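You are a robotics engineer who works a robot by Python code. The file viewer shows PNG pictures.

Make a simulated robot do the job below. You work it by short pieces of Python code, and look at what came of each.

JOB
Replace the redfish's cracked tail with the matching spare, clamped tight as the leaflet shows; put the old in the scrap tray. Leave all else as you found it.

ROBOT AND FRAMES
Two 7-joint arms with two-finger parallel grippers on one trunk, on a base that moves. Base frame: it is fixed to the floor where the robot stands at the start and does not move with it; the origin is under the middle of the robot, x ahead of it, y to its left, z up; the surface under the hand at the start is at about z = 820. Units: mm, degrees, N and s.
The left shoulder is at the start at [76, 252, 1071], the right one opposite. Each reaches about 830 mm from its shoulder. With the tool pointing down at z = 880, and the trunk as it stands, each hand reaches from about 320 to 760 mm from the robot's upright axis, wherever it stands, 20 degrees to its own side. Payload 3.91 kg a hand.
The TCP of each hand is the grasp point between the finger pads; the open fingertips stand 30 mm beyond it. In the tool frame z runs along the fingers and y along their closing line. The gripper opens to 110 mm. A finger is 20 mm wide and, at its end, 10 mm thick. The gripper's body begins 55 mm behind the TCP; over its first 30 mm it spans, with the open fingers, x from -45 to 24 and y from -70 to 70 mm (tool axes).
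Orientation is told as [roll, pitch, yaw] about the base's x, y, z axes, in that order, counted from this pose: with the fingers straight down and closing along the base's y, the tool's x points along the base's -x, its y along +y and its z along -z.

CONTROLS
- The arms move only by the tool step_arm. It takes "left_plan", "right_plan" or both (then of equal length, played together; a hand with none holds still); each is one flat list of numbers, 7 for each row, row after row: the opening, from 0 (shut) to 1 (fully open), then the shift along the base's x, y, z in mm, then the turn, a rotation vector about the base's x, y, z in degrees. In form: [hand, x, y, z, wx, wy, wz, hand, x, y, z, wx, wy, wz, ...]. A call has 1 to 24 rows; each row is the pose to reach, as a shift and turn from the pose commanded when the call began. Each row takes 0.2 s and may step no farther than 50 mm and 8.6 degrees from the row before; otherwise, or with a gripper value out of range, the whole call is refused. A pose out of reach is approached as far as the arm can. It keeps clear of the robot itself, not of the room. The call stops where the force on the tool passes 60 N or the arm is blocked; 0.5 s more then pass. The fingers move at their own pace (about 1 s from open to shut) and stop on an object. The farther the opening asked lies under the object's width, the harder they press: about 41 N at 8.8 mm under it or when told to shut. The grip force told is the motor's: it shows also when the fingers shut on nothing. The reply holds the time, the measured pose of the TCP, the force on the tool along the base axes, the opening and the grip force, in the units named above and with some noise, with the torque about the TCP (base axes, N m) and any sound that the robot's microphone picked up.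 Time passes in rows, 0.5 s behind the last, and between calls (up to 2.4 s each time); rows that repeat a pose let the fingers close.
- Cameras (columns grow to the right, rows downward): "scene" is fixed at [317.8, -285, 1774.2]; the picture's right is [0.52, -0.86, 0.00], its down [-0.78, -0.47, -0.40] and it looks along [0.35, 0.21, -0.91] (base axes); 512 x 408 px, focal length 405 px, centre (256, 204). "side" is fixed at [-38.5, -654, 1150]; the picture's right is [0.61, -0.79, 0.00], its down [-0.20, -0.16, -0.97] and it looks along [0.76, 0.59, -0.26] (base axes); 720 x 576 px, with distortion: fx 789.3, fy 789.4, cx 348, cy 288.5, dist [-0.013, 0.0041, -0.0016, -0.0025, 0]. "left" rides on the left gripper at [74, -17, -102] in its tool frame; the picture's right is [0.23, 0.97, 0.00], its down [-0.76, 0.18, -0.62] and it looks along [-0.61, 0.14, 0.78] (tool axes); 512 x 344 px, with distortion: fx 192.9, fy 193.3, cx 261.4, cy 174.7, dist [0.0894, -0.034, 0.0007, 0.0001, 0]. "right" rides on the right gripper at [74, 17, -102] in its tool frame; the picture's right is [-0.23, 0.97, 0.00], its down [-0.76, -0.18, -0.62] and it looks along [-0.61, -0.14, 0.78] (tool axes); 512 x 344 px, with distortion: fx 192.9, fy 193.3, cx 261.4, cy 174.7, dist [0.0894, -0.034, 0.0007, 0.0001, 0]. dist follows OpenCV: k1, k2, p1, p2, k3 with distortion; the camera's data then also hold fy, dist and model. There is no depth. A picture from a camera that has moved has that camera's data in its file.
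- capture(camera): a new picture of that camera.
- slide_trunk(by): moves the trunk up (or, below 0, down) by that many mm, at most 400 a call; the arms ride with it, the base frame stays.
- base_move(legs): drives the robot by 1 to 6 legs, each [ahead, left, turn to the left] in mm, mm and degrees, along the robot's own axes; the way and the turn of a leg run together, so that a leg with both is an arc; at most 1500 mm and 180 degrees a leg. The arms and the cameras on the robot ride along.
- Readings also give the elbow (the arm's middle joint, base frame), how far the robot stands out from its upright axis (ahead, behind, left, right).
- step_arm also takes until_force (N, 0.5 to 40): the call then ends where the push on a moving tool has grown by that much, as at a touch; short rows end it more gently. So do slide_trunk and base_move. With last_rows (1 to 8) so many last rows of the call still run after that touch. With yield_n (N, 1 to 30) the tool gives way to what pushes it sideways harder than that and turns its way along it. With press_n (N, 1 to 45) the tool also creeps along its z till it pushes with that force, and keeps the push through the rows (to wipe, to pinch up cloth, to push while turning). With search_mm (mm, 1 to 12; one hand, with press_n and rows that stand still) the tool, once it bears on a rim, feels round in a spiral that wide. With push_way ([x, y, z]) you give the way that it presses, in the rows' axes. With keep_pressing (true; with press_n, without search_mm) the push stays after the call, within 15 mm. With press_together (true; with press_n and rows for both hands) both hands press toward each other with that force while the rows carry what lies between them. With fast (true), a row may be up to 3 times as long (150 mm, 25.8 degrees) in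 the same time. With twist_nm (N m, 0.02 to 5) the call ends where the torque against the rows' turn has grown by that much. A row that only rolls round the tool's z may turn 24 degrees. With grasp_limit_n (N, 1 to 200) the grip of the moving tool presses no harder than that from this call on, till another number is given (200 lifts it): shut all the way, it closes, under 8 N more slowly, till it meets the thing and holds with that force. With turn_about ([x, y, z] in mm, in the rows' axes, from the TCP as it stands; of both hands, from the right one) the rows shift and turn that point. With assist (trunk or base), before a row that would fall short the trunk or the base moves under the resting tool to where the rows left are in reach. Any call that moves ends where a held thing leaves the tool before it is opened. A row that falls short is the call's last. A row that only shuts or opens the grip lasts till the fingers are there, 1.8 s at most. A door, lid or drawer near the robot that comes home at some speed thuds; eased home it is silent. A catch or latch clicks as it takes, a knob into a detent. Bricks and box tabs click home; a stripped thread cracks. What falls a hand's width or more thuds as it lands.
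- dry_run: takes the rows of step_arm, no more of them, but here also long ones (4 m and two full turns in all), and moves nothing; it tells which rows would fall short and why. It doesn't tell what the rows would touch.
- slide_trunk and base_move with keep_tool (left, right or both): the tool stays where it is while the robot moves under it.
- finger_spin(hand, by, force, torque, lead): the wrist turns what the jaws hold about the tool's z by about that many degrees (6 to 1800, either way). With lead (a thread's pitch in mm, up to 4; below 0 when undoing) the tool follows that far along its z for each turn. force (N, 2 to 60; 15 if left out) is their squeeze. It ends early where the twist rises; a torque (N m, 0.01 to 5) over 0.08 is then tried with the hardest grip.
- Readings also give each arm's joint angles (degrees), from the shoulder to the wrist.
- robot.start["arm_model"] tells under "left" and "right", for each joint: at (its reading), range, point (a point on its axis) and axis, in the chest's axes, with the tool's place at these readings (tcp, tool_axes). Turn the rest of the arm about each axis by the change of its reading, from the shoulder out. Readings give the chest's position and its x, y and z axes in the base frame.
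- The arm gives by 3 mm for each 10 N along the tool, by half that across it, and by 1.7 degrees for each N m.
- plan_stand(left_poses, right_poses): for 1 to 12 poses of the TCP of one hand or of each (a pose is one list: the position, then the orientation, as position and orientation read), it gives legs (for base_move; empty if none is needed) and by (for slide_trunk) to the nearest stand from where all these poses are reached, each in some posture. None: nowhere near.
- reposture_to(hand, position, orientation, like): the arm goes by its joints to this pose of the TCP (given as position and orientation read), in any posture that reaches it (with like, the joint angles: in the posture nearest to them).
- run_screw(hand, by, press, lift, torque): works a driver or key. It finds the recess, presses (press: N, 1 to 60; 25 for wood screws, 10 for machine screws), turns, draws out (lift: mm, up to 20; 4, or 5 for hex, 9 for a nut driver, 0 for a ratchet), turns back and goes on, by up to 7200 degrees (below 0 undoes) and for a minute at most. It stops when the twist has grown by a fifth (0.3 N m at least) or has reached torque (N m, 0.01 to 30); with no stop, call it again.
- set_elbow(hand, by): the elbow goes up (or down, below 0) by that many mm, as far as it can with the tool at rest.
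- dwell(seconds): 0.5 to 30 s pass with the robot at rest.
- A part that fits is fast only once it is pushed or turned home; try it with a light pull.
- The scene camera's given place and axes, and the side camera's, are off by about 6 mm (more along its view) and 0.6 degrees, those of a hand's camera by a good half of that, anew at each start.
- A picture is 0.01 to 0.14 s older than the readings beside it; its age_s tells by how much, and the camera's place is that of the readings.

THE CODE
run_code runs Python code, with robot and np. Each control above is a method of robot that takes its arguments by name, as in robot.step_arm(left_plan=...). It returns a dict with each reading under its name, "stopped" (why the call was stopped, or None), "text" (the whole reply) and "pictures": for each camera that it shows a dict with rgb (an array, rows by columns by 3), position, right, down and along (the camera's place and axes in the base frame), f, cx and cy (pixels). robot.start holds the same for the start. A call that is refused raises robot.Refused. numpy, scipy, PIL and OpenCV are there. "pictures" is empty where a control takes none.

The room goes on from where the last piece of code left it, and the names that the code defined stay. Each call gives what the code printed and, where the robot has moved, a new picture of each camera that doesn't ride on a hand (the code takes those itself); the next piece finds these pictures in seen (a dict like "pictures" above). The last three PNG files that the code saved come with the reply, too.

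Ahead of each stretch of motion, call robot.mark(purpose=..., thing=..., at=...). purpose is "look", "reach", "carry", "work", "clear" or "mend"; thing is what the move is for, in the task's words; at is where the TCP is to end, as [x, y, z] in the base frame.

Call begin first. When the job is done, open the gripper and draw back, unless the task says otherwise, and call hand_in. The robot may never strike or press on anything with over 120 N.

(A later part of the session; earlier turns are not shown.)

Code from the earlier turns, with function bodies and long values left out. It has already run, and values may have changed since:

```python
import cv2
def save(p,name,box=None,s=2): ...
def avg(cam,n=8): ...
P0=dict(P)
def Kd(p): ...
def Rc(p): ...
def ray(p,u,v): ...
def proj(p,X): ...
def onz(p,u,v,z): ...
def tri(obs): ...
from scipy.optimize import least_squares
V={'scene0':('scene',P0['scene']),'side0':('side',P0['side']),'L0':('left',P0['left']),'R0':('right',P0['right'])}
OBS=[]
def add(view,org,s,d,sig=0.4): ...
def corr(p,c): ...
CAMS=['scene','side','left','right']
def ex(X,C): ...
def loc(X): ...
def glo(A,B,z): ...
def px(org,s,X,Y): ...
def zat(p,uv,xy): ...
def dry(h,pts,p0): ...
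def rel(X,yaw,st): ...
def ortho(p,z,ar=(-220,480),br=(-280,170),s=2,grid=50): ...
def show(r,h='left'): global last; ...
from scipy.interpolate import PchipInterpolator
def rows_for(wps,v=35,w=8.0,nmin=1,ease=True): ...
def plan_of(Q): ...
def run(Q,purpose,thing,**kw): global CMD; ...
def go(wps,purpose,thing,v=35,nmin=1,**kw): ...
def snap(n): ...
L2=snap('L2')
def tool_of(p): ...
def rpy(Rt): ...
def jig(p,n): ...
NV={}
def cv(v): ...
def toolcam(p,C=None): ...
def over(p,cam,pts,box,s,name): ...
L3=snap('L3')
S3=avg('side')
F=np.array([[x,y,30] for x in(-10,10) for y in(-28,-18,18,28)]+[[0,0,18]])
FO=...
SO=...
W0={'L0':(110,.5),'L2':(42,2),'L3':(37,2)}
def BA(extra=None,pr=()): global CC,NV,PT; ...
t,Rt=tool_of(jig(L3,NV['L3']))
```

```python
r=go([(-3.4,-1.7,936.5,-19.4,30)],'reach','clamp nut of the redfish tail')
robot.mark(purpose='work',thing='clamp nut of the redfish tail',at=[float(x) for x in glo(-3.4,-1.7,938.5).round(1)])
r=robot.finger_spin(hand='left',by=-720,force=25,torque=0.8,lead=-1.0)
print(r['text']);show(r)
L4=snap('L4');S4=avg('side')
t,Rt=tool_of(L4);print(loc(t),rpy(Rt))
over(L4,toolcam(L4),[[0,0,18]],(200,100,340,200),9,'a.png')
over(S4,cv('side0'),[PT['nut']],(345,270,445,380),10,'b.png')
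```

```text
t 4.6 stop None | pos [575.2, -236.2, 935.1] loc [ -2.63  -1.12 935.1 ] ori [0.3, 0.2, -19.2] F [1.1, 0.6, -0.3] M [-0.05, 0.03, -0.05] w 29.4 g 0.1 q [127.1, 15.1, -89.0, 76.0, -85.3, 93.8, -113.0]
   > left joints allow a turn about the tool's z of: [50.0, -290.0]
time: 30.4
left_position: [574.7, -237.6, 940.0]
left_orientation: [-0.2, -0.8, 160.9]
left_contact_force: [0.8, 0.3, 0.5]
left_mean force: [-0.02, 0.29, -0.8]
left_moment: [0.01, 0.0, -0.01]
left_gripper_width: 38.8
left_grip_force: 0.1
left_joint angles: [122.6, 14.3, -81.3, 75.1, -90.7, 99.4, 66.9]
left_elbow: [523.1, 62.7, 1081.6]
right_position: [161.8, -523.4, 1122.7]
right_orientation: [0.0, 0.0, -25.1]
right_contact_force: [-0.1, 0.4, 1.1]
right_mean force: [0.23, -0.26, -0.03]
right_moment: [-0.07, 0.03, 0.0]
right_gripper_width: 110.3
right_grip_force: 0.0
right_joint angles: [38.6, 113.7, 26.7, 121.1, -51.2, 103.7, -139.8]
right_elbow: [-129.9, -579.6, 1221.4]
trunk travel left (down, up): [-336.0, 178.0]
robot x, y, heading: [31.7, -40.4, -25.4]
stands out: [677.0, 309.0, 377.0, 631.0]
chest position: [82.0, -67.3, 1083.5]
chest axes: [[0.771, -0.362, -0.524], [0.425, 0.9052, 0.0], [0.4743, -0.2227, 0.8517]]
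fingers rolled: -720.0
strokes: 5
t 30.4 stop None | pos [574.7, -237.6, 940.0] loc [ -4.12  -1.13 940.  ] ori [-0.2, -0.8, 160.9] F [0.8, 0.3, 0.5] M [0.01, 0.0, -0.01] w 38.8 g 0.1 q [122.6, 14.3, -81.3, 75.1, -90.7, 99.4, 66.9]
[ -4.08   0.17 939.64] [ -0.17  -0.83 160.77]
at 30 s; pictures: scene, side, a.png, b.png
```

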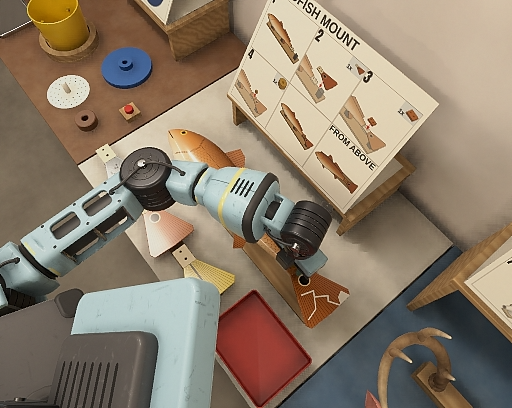

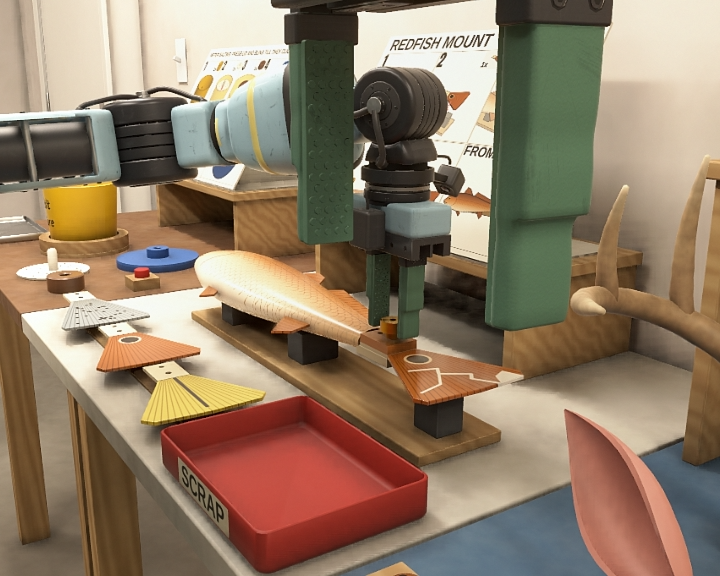

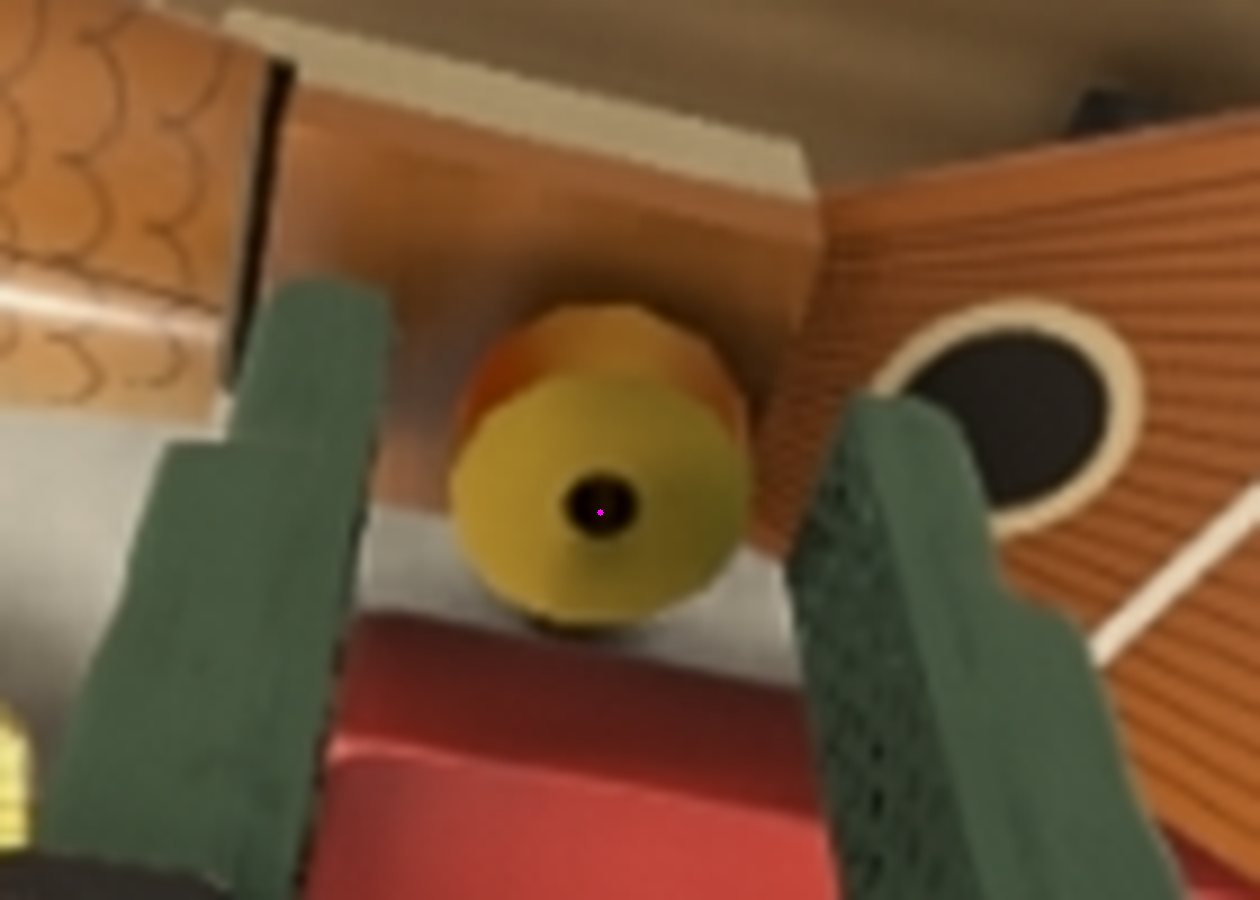

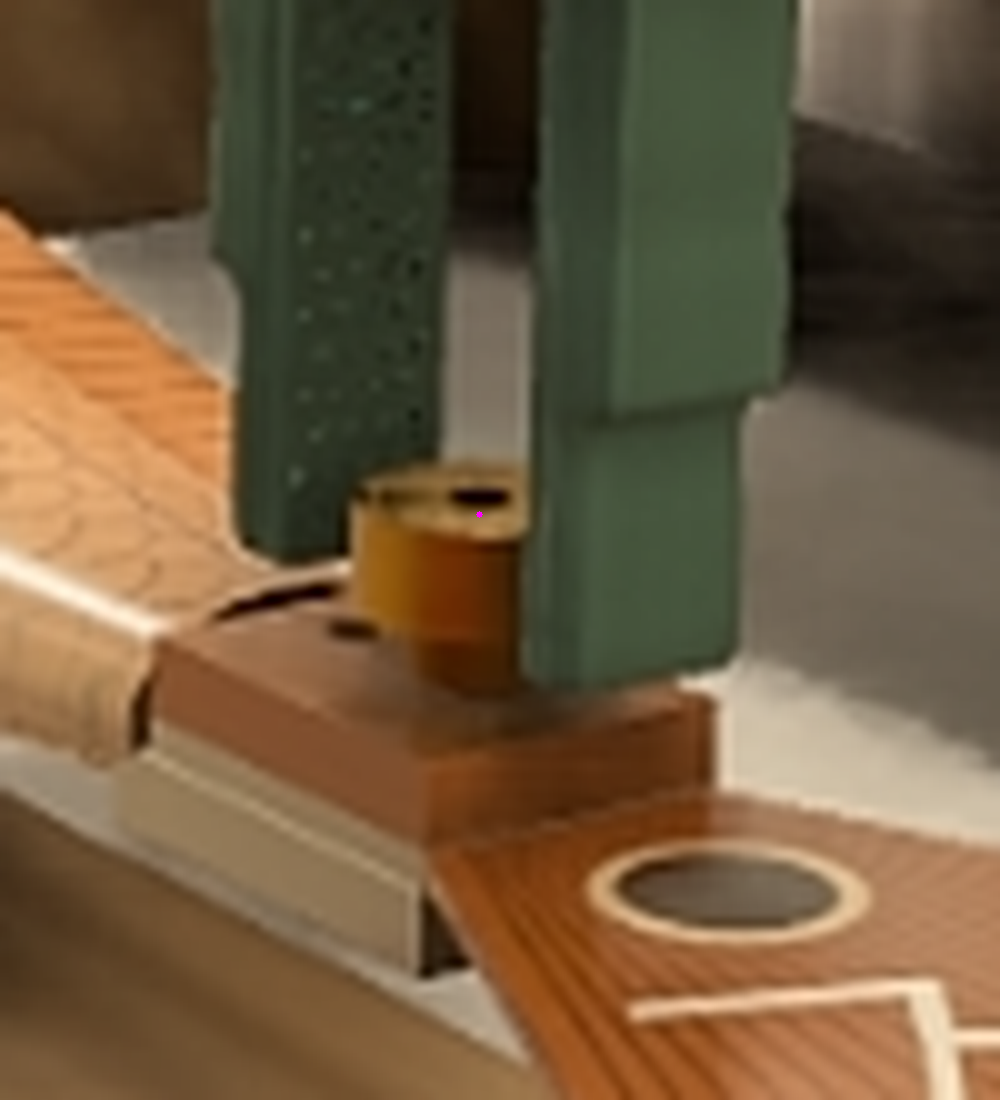

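```python
robot.mark(purpose='work',thing='clamp nut of the redfish tail',at=[float(x) for x in glo(-3.8,-1,944).round(1)])
r=robot.finger_spin(hand='left',by=-1800,force=20,lead=-1.0)
print(r['text']);show(r)
L5=snap('L5');S5=avg('side')
t,Rt=tool_of(L5);print(loc(t),rpy(Rt))
over(L5,toolcam(L5),[[0,0,18]],(200,100,340,200),9,'a.png')
over(S5,cv('side0'),[PT['nut']],(345,270,445,380),10,'b.png')
```

```text
time: 62.1
left_position: [575.1, -236.0, 946.3]
left_orientation: [-0.1, -0.3, -119.4]
left_contact_force: [-0.1, 0.6, -0.8]
left_moment: [0.01, -0.01, 0.03]
left_gripper_width: 25.2
left_grip_force: 18.2
left_joint angles: [119.8, 13.9, -75.5, 75.8, -95.1, 103.0, 146.8]
left_elbow: [525.6, 61.1, 1068.2]
right_position: [161.9, -523.4, 1122.7]
right_orientation: [0.0, 0.0, -25.1]
right_contact_force: [-0.3, -0.4, 0.2]
right_moment: [0.0, 0.02, -0.02]
right_gripper_width: 110.3
right_grip_force: 0.0
right_joint angles: [38.6, 113.7, 26.7, 121.1, -51.2, 103.8, -139.8]
right_elbow: [-129.9, -579.6, 1221.4]
trunk travel left (down, up): [-336.0, 178.0]
robot x, y, heading: [31.7, -40.4, -25.3]
stands out: [634.0, 309.0, 378.0, 631.0]
chest position: [82.1, -67.3, 1083.4]
chest axes: [[0.7709, -0.3619, -0.5242], [0.425, 0.9052, 0.0], [0.4745, -0.2228, 0.8516]]
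fingers rolled: -800.0
strokes: 5
stopped: it has come off its thread and is still held
t 62.1 stop it has come off its thread and is still held | pos [575.1, -236.0, 946.3] loc [ -2.47  -1.28 946.3 ] ori [-0.1, -0.3, -119.4] F [-0.1, 0.6, -0.8] M [0.01, -0.01, 0.03] w 25.2 g 18.2 q [119.8, 13.9, -75.5, 75.8, -95.1, 103.0, 146.8]
[ -2.9   -1.37 948.67] [  -0.1    -0.38 -119.38]
at 62 s; pictures: scene, side, a.png, b.png
```

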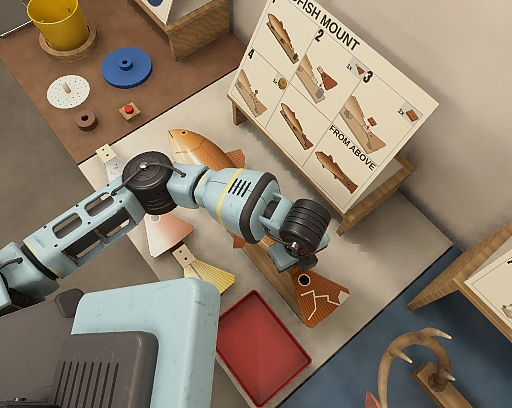

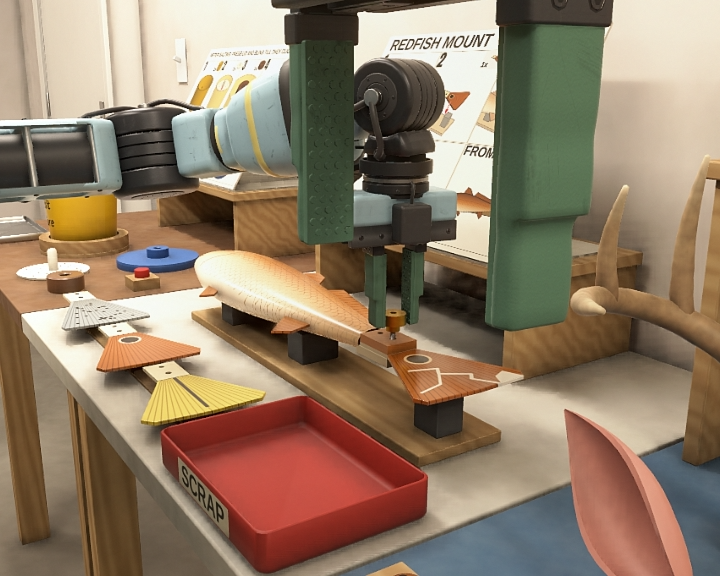

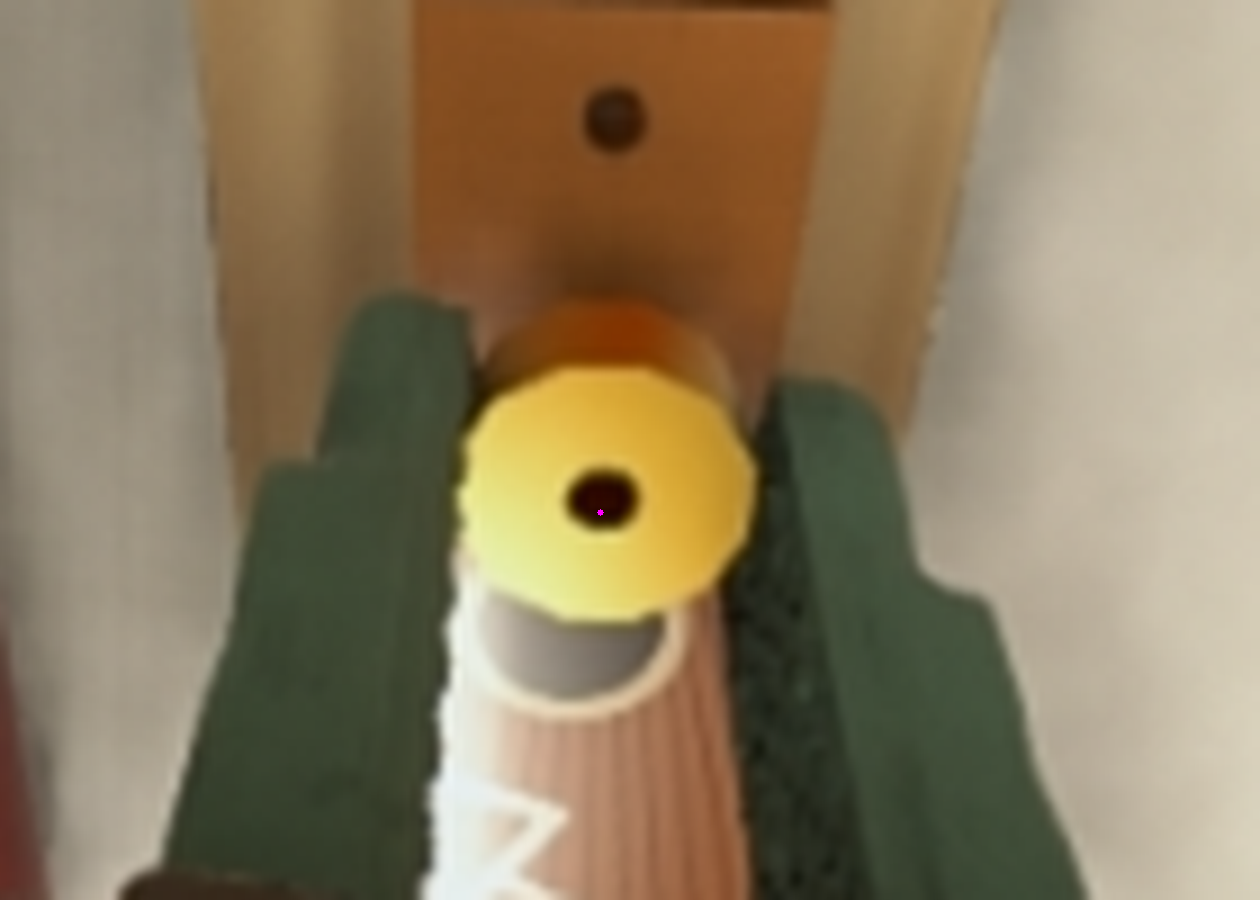

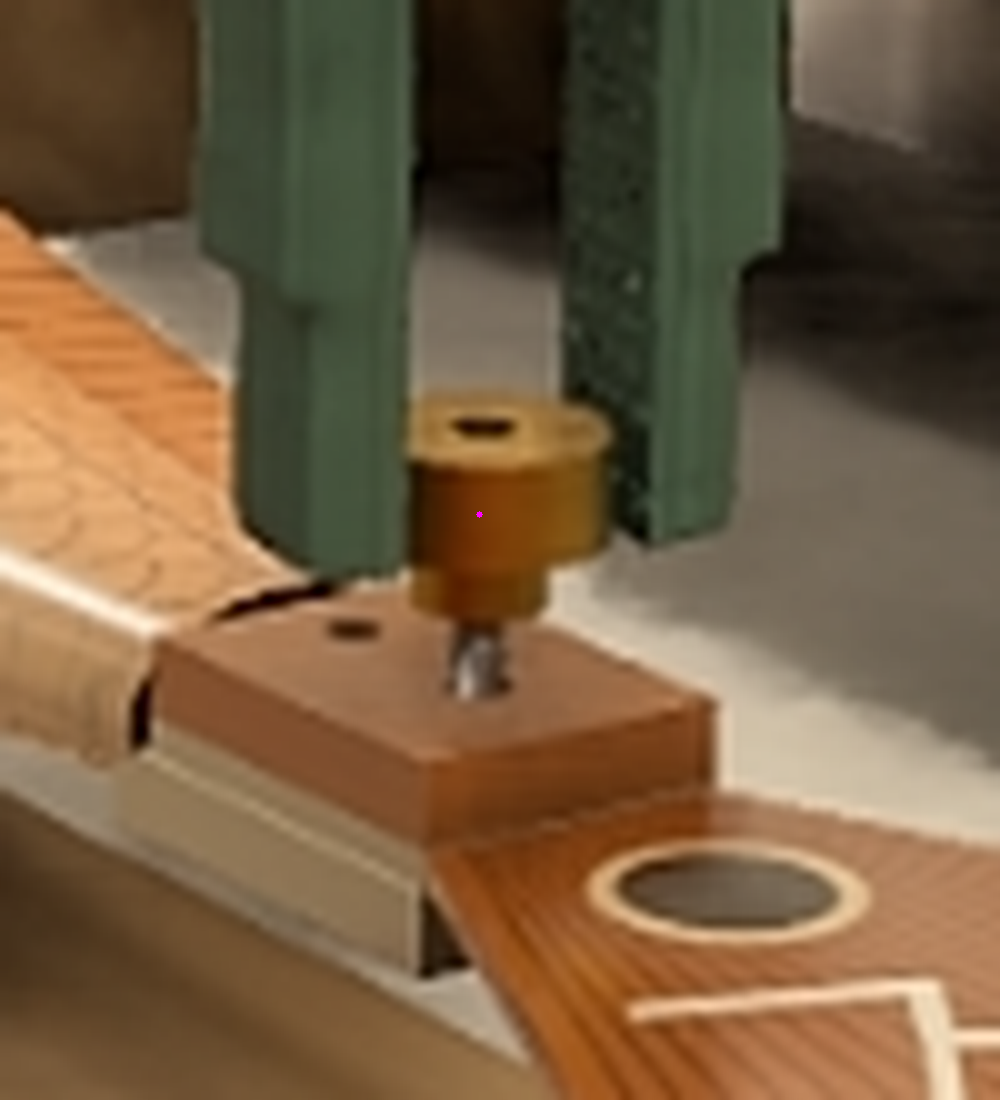

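```python
add('L4',(200,100),9,dict(nut4=(601,505)),0.3); add('side0',(345,270),10,dict(nut4=(480,497),nut5=(483,427),ph5=(353,629)),0.3)
add('L5',(200,100),9,dict(nut5=(603,498),ph5=(616,120)),0.3)
def blob(p,uv,rad=6,it=2):
    g=cv2.cvtColor(p['rgb'],cv2.COLOR_RGB2GRAY).astype(np.float32);uv=np.array(uv,float)
    for i in range(it):
        n=int(rad*8);xs=np.arange(-n,n+1)/8;U,Wv=np.meshgrid(xs+uv[0],xs+uv[1])
        c=cv2.remap(g,U.astype(np.float32),Wv.astype(np.float32),cv2.INTER_CUBIC);rr=np.hypot(U-uv[0],Wv-uv[1])
        cc=np.where(rr<rad*.6,c,999);j=np.unravel_index(cc.argmin(),c.shape);bg=np.median(c[(rr>rad*.75)&(rr<rad)])
        nl,lab=cv2.connectedComponents(((c<.4*c[j]+.6*bg)&(rr<rad)).astype(np.uint8));m=lab==lab[j]
        uv=np.array([U[m].mean(),Wv[m].mean()])
    return uv,2*np.sqrt(m.sum()/np.pi)/8
for v in ['L2','L3','L4','L5']:
    print(v,{k:proj(cv(v),PT[k])[0].round(1) for k in ['y1','y2','cr1','cr2','brd1','yline']})
save(L4,'a.png',None,2.5);save(L5,'b.png',None,2.5)
CMD=np.array([-3,-1.3,948,240.6,16.])
NUTSPOT=(50,-78)
Q=rows_for([(-3,-1.3,964,240.6,16),(25,-50,960,200,16),(*NUTSPOT,915,163,16),(*NUTSPOT,859,160.6,16)],v=22);print(len(Q),robot.dry_run(left_plan=plan_of(Q))['text']);print(Q)
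```

```text
L2 {'y1': array([507.5, -34.4]), 'y2': array([516.8, -18.1]), 'cr1': array([196.6,  77.2]), 'cr2': array([126.7,  25. ]), 'brd1': array([162.2,  23.5]), 'yline': array([ 411.1, -106.1])}
L3 {'y1': array([494.9,   0.5]), 'y2': array([489.1,  24. ]), 'cr1': array([192.3,  85.3]), 'cr2': array([108.9,  24.7]), 'brd1': array([154.2,  22.9]), 'yline': array([429.5, -99.9])}
L4 {'y1': array([116.7, 197.5]), 'y2': array([ 99.2, 195. ]), 'cr1': array([318.9, 174.2]), 'cr2': array([352.1, 198. ]), 'brd1': array([334.9, 164.8]), 'yline': array([195.1, 208.7])}
L5 {'y1': array([312.6, 246. ]), 'y2': array([ 995.7, 1275.8]), 'cr1': array([238.1, 183.1]), 'cr2': array([220.9, 211.2]), 'brd1': array([227.9, 179.1]), 'yline': array([62.5, 14.7])}
22 every row is in reach
[[ -3.    -1.3  958.08 240.6   16.  ]
 [ -3.    -1.3  964.   240.6   16.  ]
 [ -2.63  -2.   963.97 240.07  16.  ]
 [ -1.45  -4.25 963.87 238.37  16.  ]
 [  0.71  -8.34 963.67 235.25  16.  ]
 [  3.97 -14.42 963.34 230.53  16.  ]
 [  8.31 -22.37 962.84 224.25  16.  ]
 [ 13.51 -31.59 962.17 216.73  16.  ]
 [ 19.05 -40.97 961.29 208.67  16.  ]
 [ 24.22 -48.93 960.2  201.14  16.  ]
 [ 29.19 -55.33 957.81 193.97  16.  ]
 [ 34.97 -62.04 952.41 185.82  16.  ]
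 [ 40.64 -68.26 944.78 177.81  16.  ]
 [ 45.36 -73.24 935.84 170.97  16.  ]
 [ 48.54 -76.52 926.49 166.05  16.  ]
 [ 49.93 -77.93 917.45 163.36  16.  ]
 [ 50.   -78.   908.45 162.37  16.  ]
 [ 50.   -78.   898.3  161.68  16.  ]
 [ 50.   -78.   887.96 161.18  16.  ]
 [ 50.   -78.   877.94 160.85  16.  ]
 [ 50.   -78.   868.35 160.66  16.  ]
 [ 50.   -78.   859.   160.6   16.  ]]
at 62 s; pictures: scene, side, a.png, b.png
```

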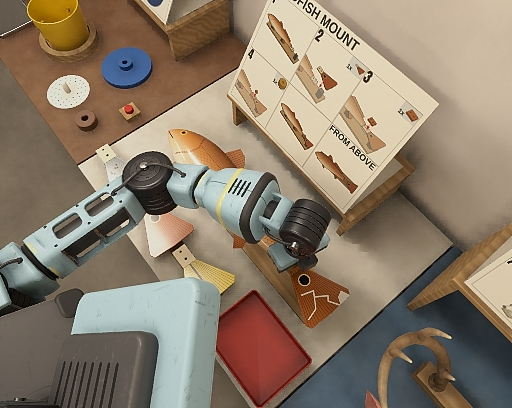

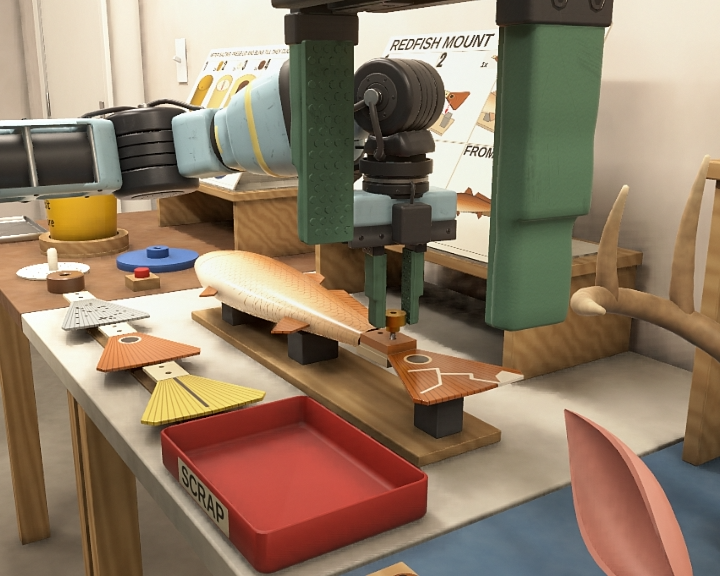

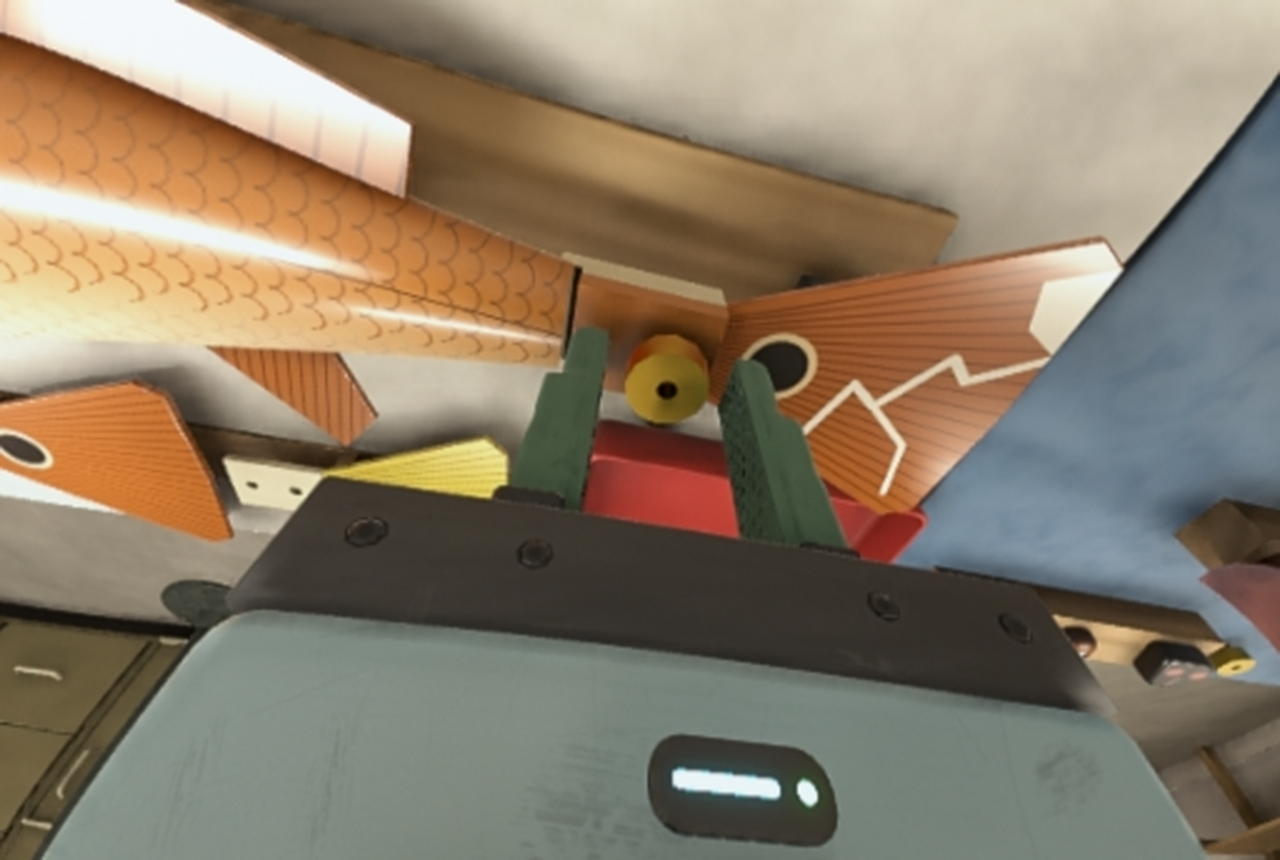

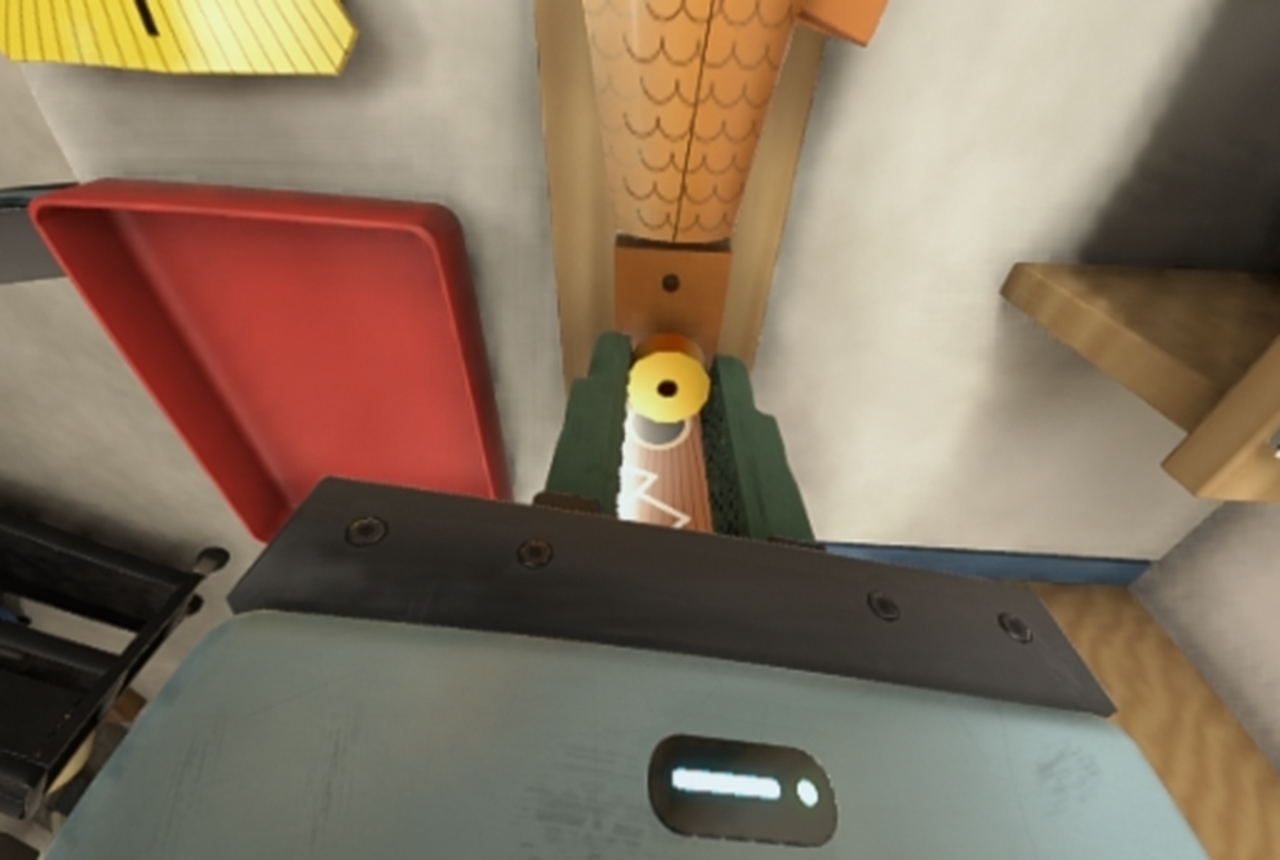

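```python
add('L4',(0,0),2.5,dict(y1=(296,491),y2=(251,485),cr2=(883,494),yC=(223,457),yB=(243,504)),0.5)
add('L5',(0,0),2.5,dict(yline=(154,35),pB=(616,246),pC=(731,253)),0.6)
BA(ex,['nut','nut4','nut5','ph','ph5','ospot','pA','pB','pC','pD','n1','n2','brd1','brd2'])
def rows_for(wps,v=35,v0=14,v1=10,nmin=1):
    W=np.array([CMD]+[list(x) for x in wps],float)
    d=np.maximum(np.maximum(np.linalg.norm(np.diff(W[:,:3],axis=0),axis=1),np.abs(np.diff(W[:,3]))*.5),.5)
    t=np.r_[0,np.cumsum(d)];f=PchipInterpolator(t,W);s=np.linspace(0,t[-1],1500);X=f(s)
    ds=np.linalg.norm(np.diff(X[:,:3],axis=0),axis=1);L=np.cumsum(ds)
    vv=np.minimum(v,np.minimum(v0+.6*L,v1+.5*(L[-1]-L)))
    c=np.r_[0,np.cumsum(np.maximum(ds/vv,np.abs(np.diff(X[:,3]))/8.3)+1e-7)]
    n=max(nmin,int(np.ceil(c[-1])));return f(np.interp(np.arange(1,n+1)/n*c[-1],c,s))
Q=rows_for([(-3,-1.3,962,232,16),(25,-50,958,195,16),(*NUTSPOT,915,163,16),(*NUTSPOT,859.5,160.6,16)],v1=6);print(len(Q))
r=run(Q,'carry','clamp nut, to the table')
L6=snap('L6');S6=avg('side')
t,Rt=tool_of(L6);print(loc(t),rpy(Rt),r['left_elbow'])
over(L6,toolcam(L6),[[0,0,18]],(180,80,360,220),7,'a.png')
save(S6,'b.png',(250,320,390,430),8)
```

```text
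cost 47.28397625983717 [-2.64 -1.81 -3.74  0.1   0.36  0.06] [ 2.31 -0.44 -6.52  0.15  0.01  0.08] w [0.26 0.95 2.35]
L0 [ 0.73 -1.92 -0.1   0.01 -0.   -0.08]
R0 [ 0.44  0.49  0.32  0.04 -0.03  0.06]
L1 [-0.08  0.39 -0.07 -0.04  0.02 -0.  ]
L2 [ 0.04  0.13 -0.19 -0.01 -0.01  0.07]
L3 [-0.41 -0.01 -0.13 -0.01  0.02 -0.05]
L4 [-0.23  0.48  0.54  0.14  0.05 -0.03]
L5 [ 0.42 -0.77 -0.17 -0.07 -0.06 -0.01]
nut [ -3.71  -0.78 918.96] [('side0', 0.1), ('L0', 0.1), ('scene0', 0.1), ('L1', 0.1), ('L2', 0.2), ('L3', 0.1)]
nut4 [ -3.79  -0.67 920.77] [('L4', 0.0), ('side0', 0.1)]
nut5 [ -3.76  -0.41 928.  ] [('side0', 0.1), ('L5', 0.0)]
ph [ 18.13  -0.8  900.97] [('side0', 0.7), ('L0', 0.3), ('scene0', 0.4), ('L1', 0.2), ('L2', 0.2)]
ph5 [ 18.01  -0.45 901.01] [('side0', 0.0), ('L5', 0.0)]
ospot [-44.72  -0.95 892.07] [('side0', 0.4), ('L0', 0.0), ('scene0', 0.2), ('R0', 0.1), ('L1', 0.1), ('L2', 0.3), ('L3', 0.1)]
pA [-19.63 -17.65 900.58] [('side0', 0.5), ('L0', 0.4), ('L1', 0.6), ('L2', 0.2)]
pB [ 27.68 -17.42 899.93] [('side0', 0.2), ('L0', 0.1), ('L1', 0.9), ('L2', 0.9), ('L3', 0.3), ('L5', 0.8)]
pC [ 27.87  17.07 900.14] [('L0', 0.1), ('L1', 0.5), ('L2', 0.3), ('L5', 0.1)]
pD [-19.09  16.97 900.69] [('side0', 0.5), ('L1', 0.2), ('L2', 0.4), ('L3', 0.1)]
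n1 [ 347.69 -170.29  842.27] [('side0', 0.3), ('L0', 0.3), ('scene0', 0.1)]
n2 [ 369.77 -169.75  842.23] [('side0', 0.1), ('L0', 0.1)]
brd1 [-111.59  -49.76  831.88] [('side0', 0.1), ('L0', 0.2), ('R0', 0.5), ('L1', 0.4)]
brd2 [409.54 -49.37 832.11] [('side0', 0.2), ('L0', 0.2)]
13
t 65.1 stop None | pos [520.7, -160.4, 858.0] loc [ 50.76 -77.71 858.  ] ori [0.0, -0.4, 160.8] F [-0.1, -0.6, 0.5] M [-0.04, 0.02, 0.03] w 24.4 g 39.7 q [114.6, 28.9, -85.4, 102.5, -95.4, 92.6, 79.2]
   > left joints allow a turn about the tool's z of: [250.0, -90.0]
[ 49.19 -77.67 857.86] [  0.    -0.43 160.68] [537.7, 146.0, 1037.9]
at 65 s; pictures: scene, side, a.png, b.png
```

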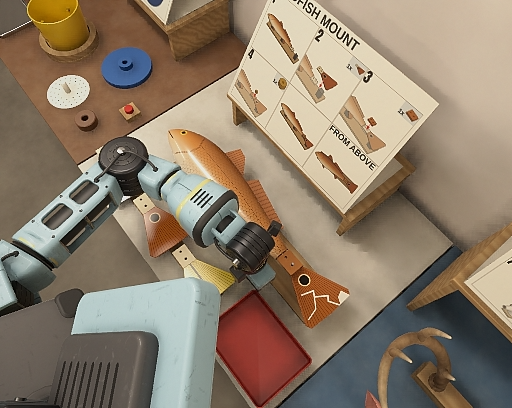

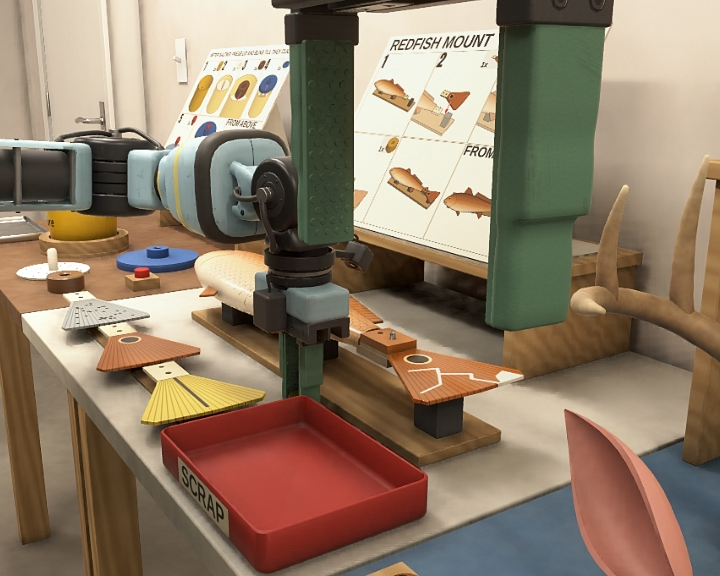

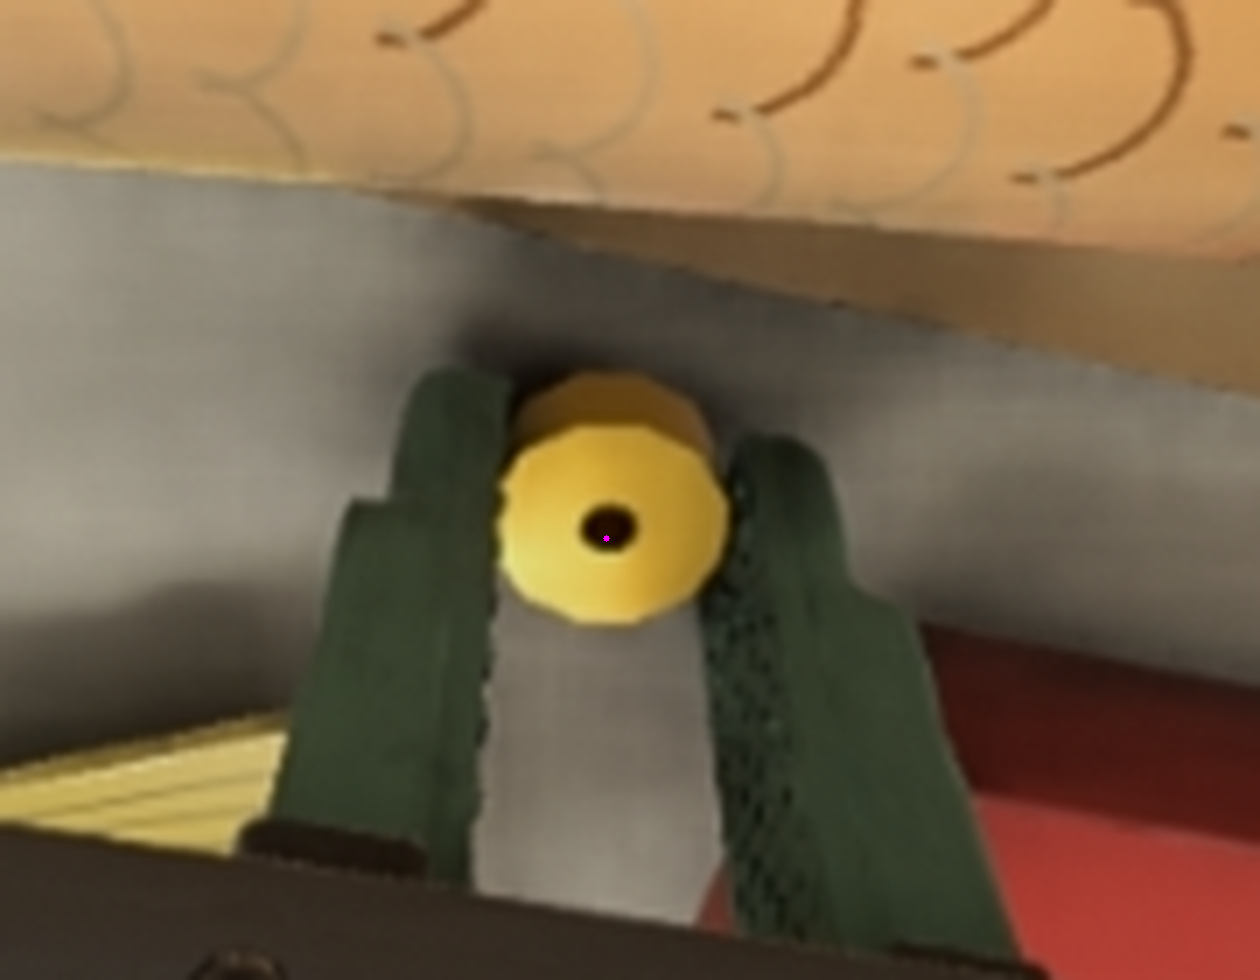

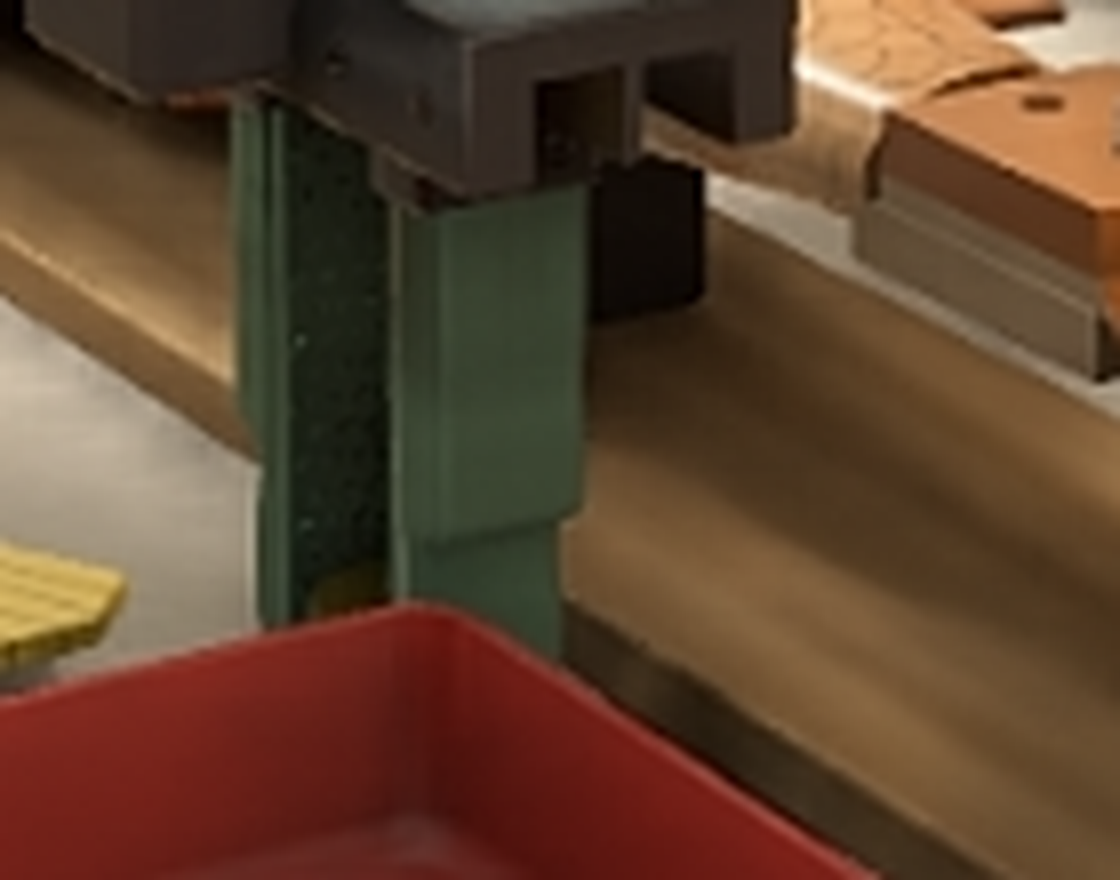

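```python
CMD[2]=858
r=run([(*NUTSPOT,z,160.6,16) for z in (857,856)],'carry','clamp nut, to the table',until_force=3)
```

```text
t 65.8 stop None | pos [521.8, -161.6, 857.2] loc [ 50.   -76.27 857.2 ] ori [0.0, -0.4, 160.8] F [0.5, 0.9, 1.3] M [-0.02, 0.0, 0.04] w 24.4 g 39.7 q [114.5, 28.7, -85.4, 102.3, -95.5, 92.5, 79.1]
   > left joints allow a turn about the tool's z of: [250.0, -90.0]
at 66 s; pictures: scene, side
```

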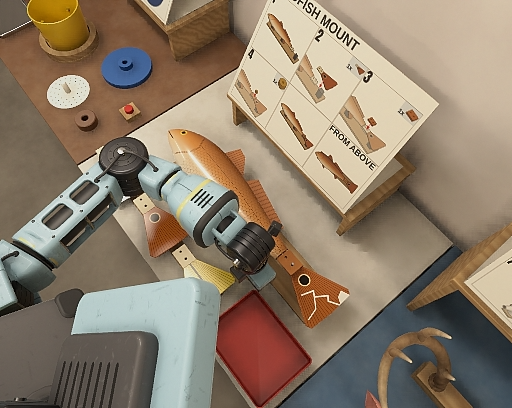

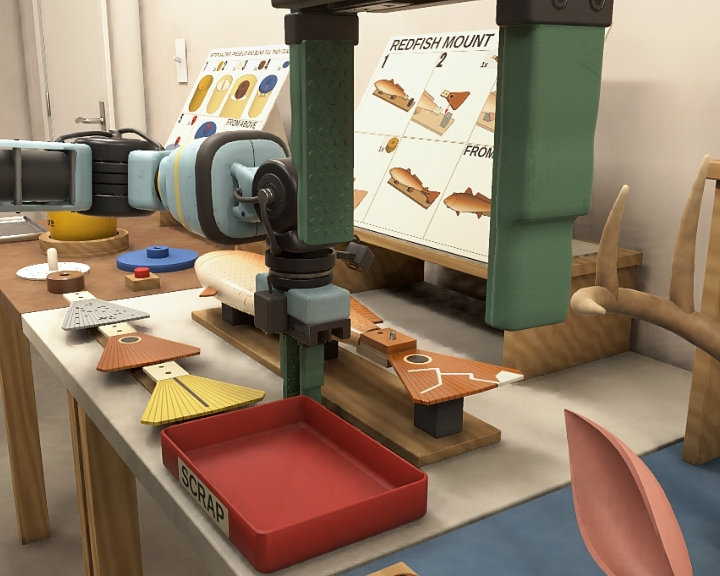

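```python
def shift(p,q,box):
    g=lambda x:cv2.cvtColor(x['rgb'],cv2.COLOR_RGB2GRAY).astype(np.float32)
    T=g(p)[box[1]:box[3],box[0]:box[2]];G=g(q)
    m=cv2.matchTemplate(G,T,cv2.TM_CCOEFF_NORMED);mk=np.full(m.shape,-1.);sl=np.s_[max(0,box[1]-40):box[1]+40,max(0,box[0]-20):box[0]+20];mk[sl]=m[sl];y,x=np.unravel_index(mk.argmax(),m.shape)
    M=np.array([[1,0,x],[0,1,y]],np.float32)
    c,M=cv2.findTransformECC(T,G,M,cv2.MOTION_TRANSLATION,(3,100,1e-6),None,1);return M[:,2]-box[:2],round(c,3)
S7=avg('side');L7=snap('L7')
print(shift(S6,S7,(268,290,345,345)),shift(S6,S7,(280,345,322,392)),shift(L6,L7,(255,145,280,165)))
print(loc(tool_of(L7)[0]))
```

```text
(array([0.72, 0.91]), 0.988) (array([1.08, 1.05]), 0.977) (array([-0.01,  0.  ]), 1.0)
[ 48.65 -77.34 857.17]
at 66 s; pictures: none, as the robot has not moved
```

```python
NUTPOSE=CMD.copy()
r=run([(*NUTSPOT,856,160.6,36)],'clear','clamp nut')
Q=rows_for([(*NUTSPOT,892,156,36),(42,-62,940,128,44),(14,-12,953,88,50),(4,-.5,942,72,50),(4,-.5,924,70.6,48)],v1=7);print(len(Q))
r=run(Q,'reach','clamp plate')
L8=snap('L8');S8=avg('side')
t,Rt=tool_of(L8);print(loc(t),rpy(Rt),r['left_elbow'])
F=np.array([[x,y,30] for x in(-10,10) for y in(-34,-24,24,34)]+[[0,0,23]])
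over(L8,toolcam(L8),F,(190,90,350,200),8,'a.png')
over(S8,cv('side0'),t+F@Rt.T,(335,280,445,380),10,'b.png')
save(L8,'c.png',s=2)
```

```text
t 66.4 stop None | pos [520.3, -161.2, 855.5] loc [ 49.88 -77.82 855.5 ] ori [0.0, -0.4, 160.8] F [-0.2, 0.5, -0.7] M [-0.01, -0.02, -0.01] w 35.9 g 0.0 q [114.4, 28.7, -85.5, 102.3, -95.6, 92.4, 79.1]
   > left joints allow a turn about the tool's z of: [250.0, -90.0]
14
t 69.6 stop None | pos [577.8, -229.4, 924.4] loc [  4.65  -0.93 924.4 ] ori [-0.1, -0.3, 70.6] F [-0.4, 0.3, -0.4] M [-0.02, 0.01, 0.01] w 48.7 g 0.0 q [121.7, 15.9, -82.5, 77.4, -91.8, 97.5, -22.8]
   > left joints allow a turn about the tool's z of: [150.0, -190.0]
[  2.96   0.18 925.26] [-0.26 -0.26 70.65] [528.8, 72.9, 1075.0]
at 70 s; pictures: scene, side, a.png, b.png, c.png
```

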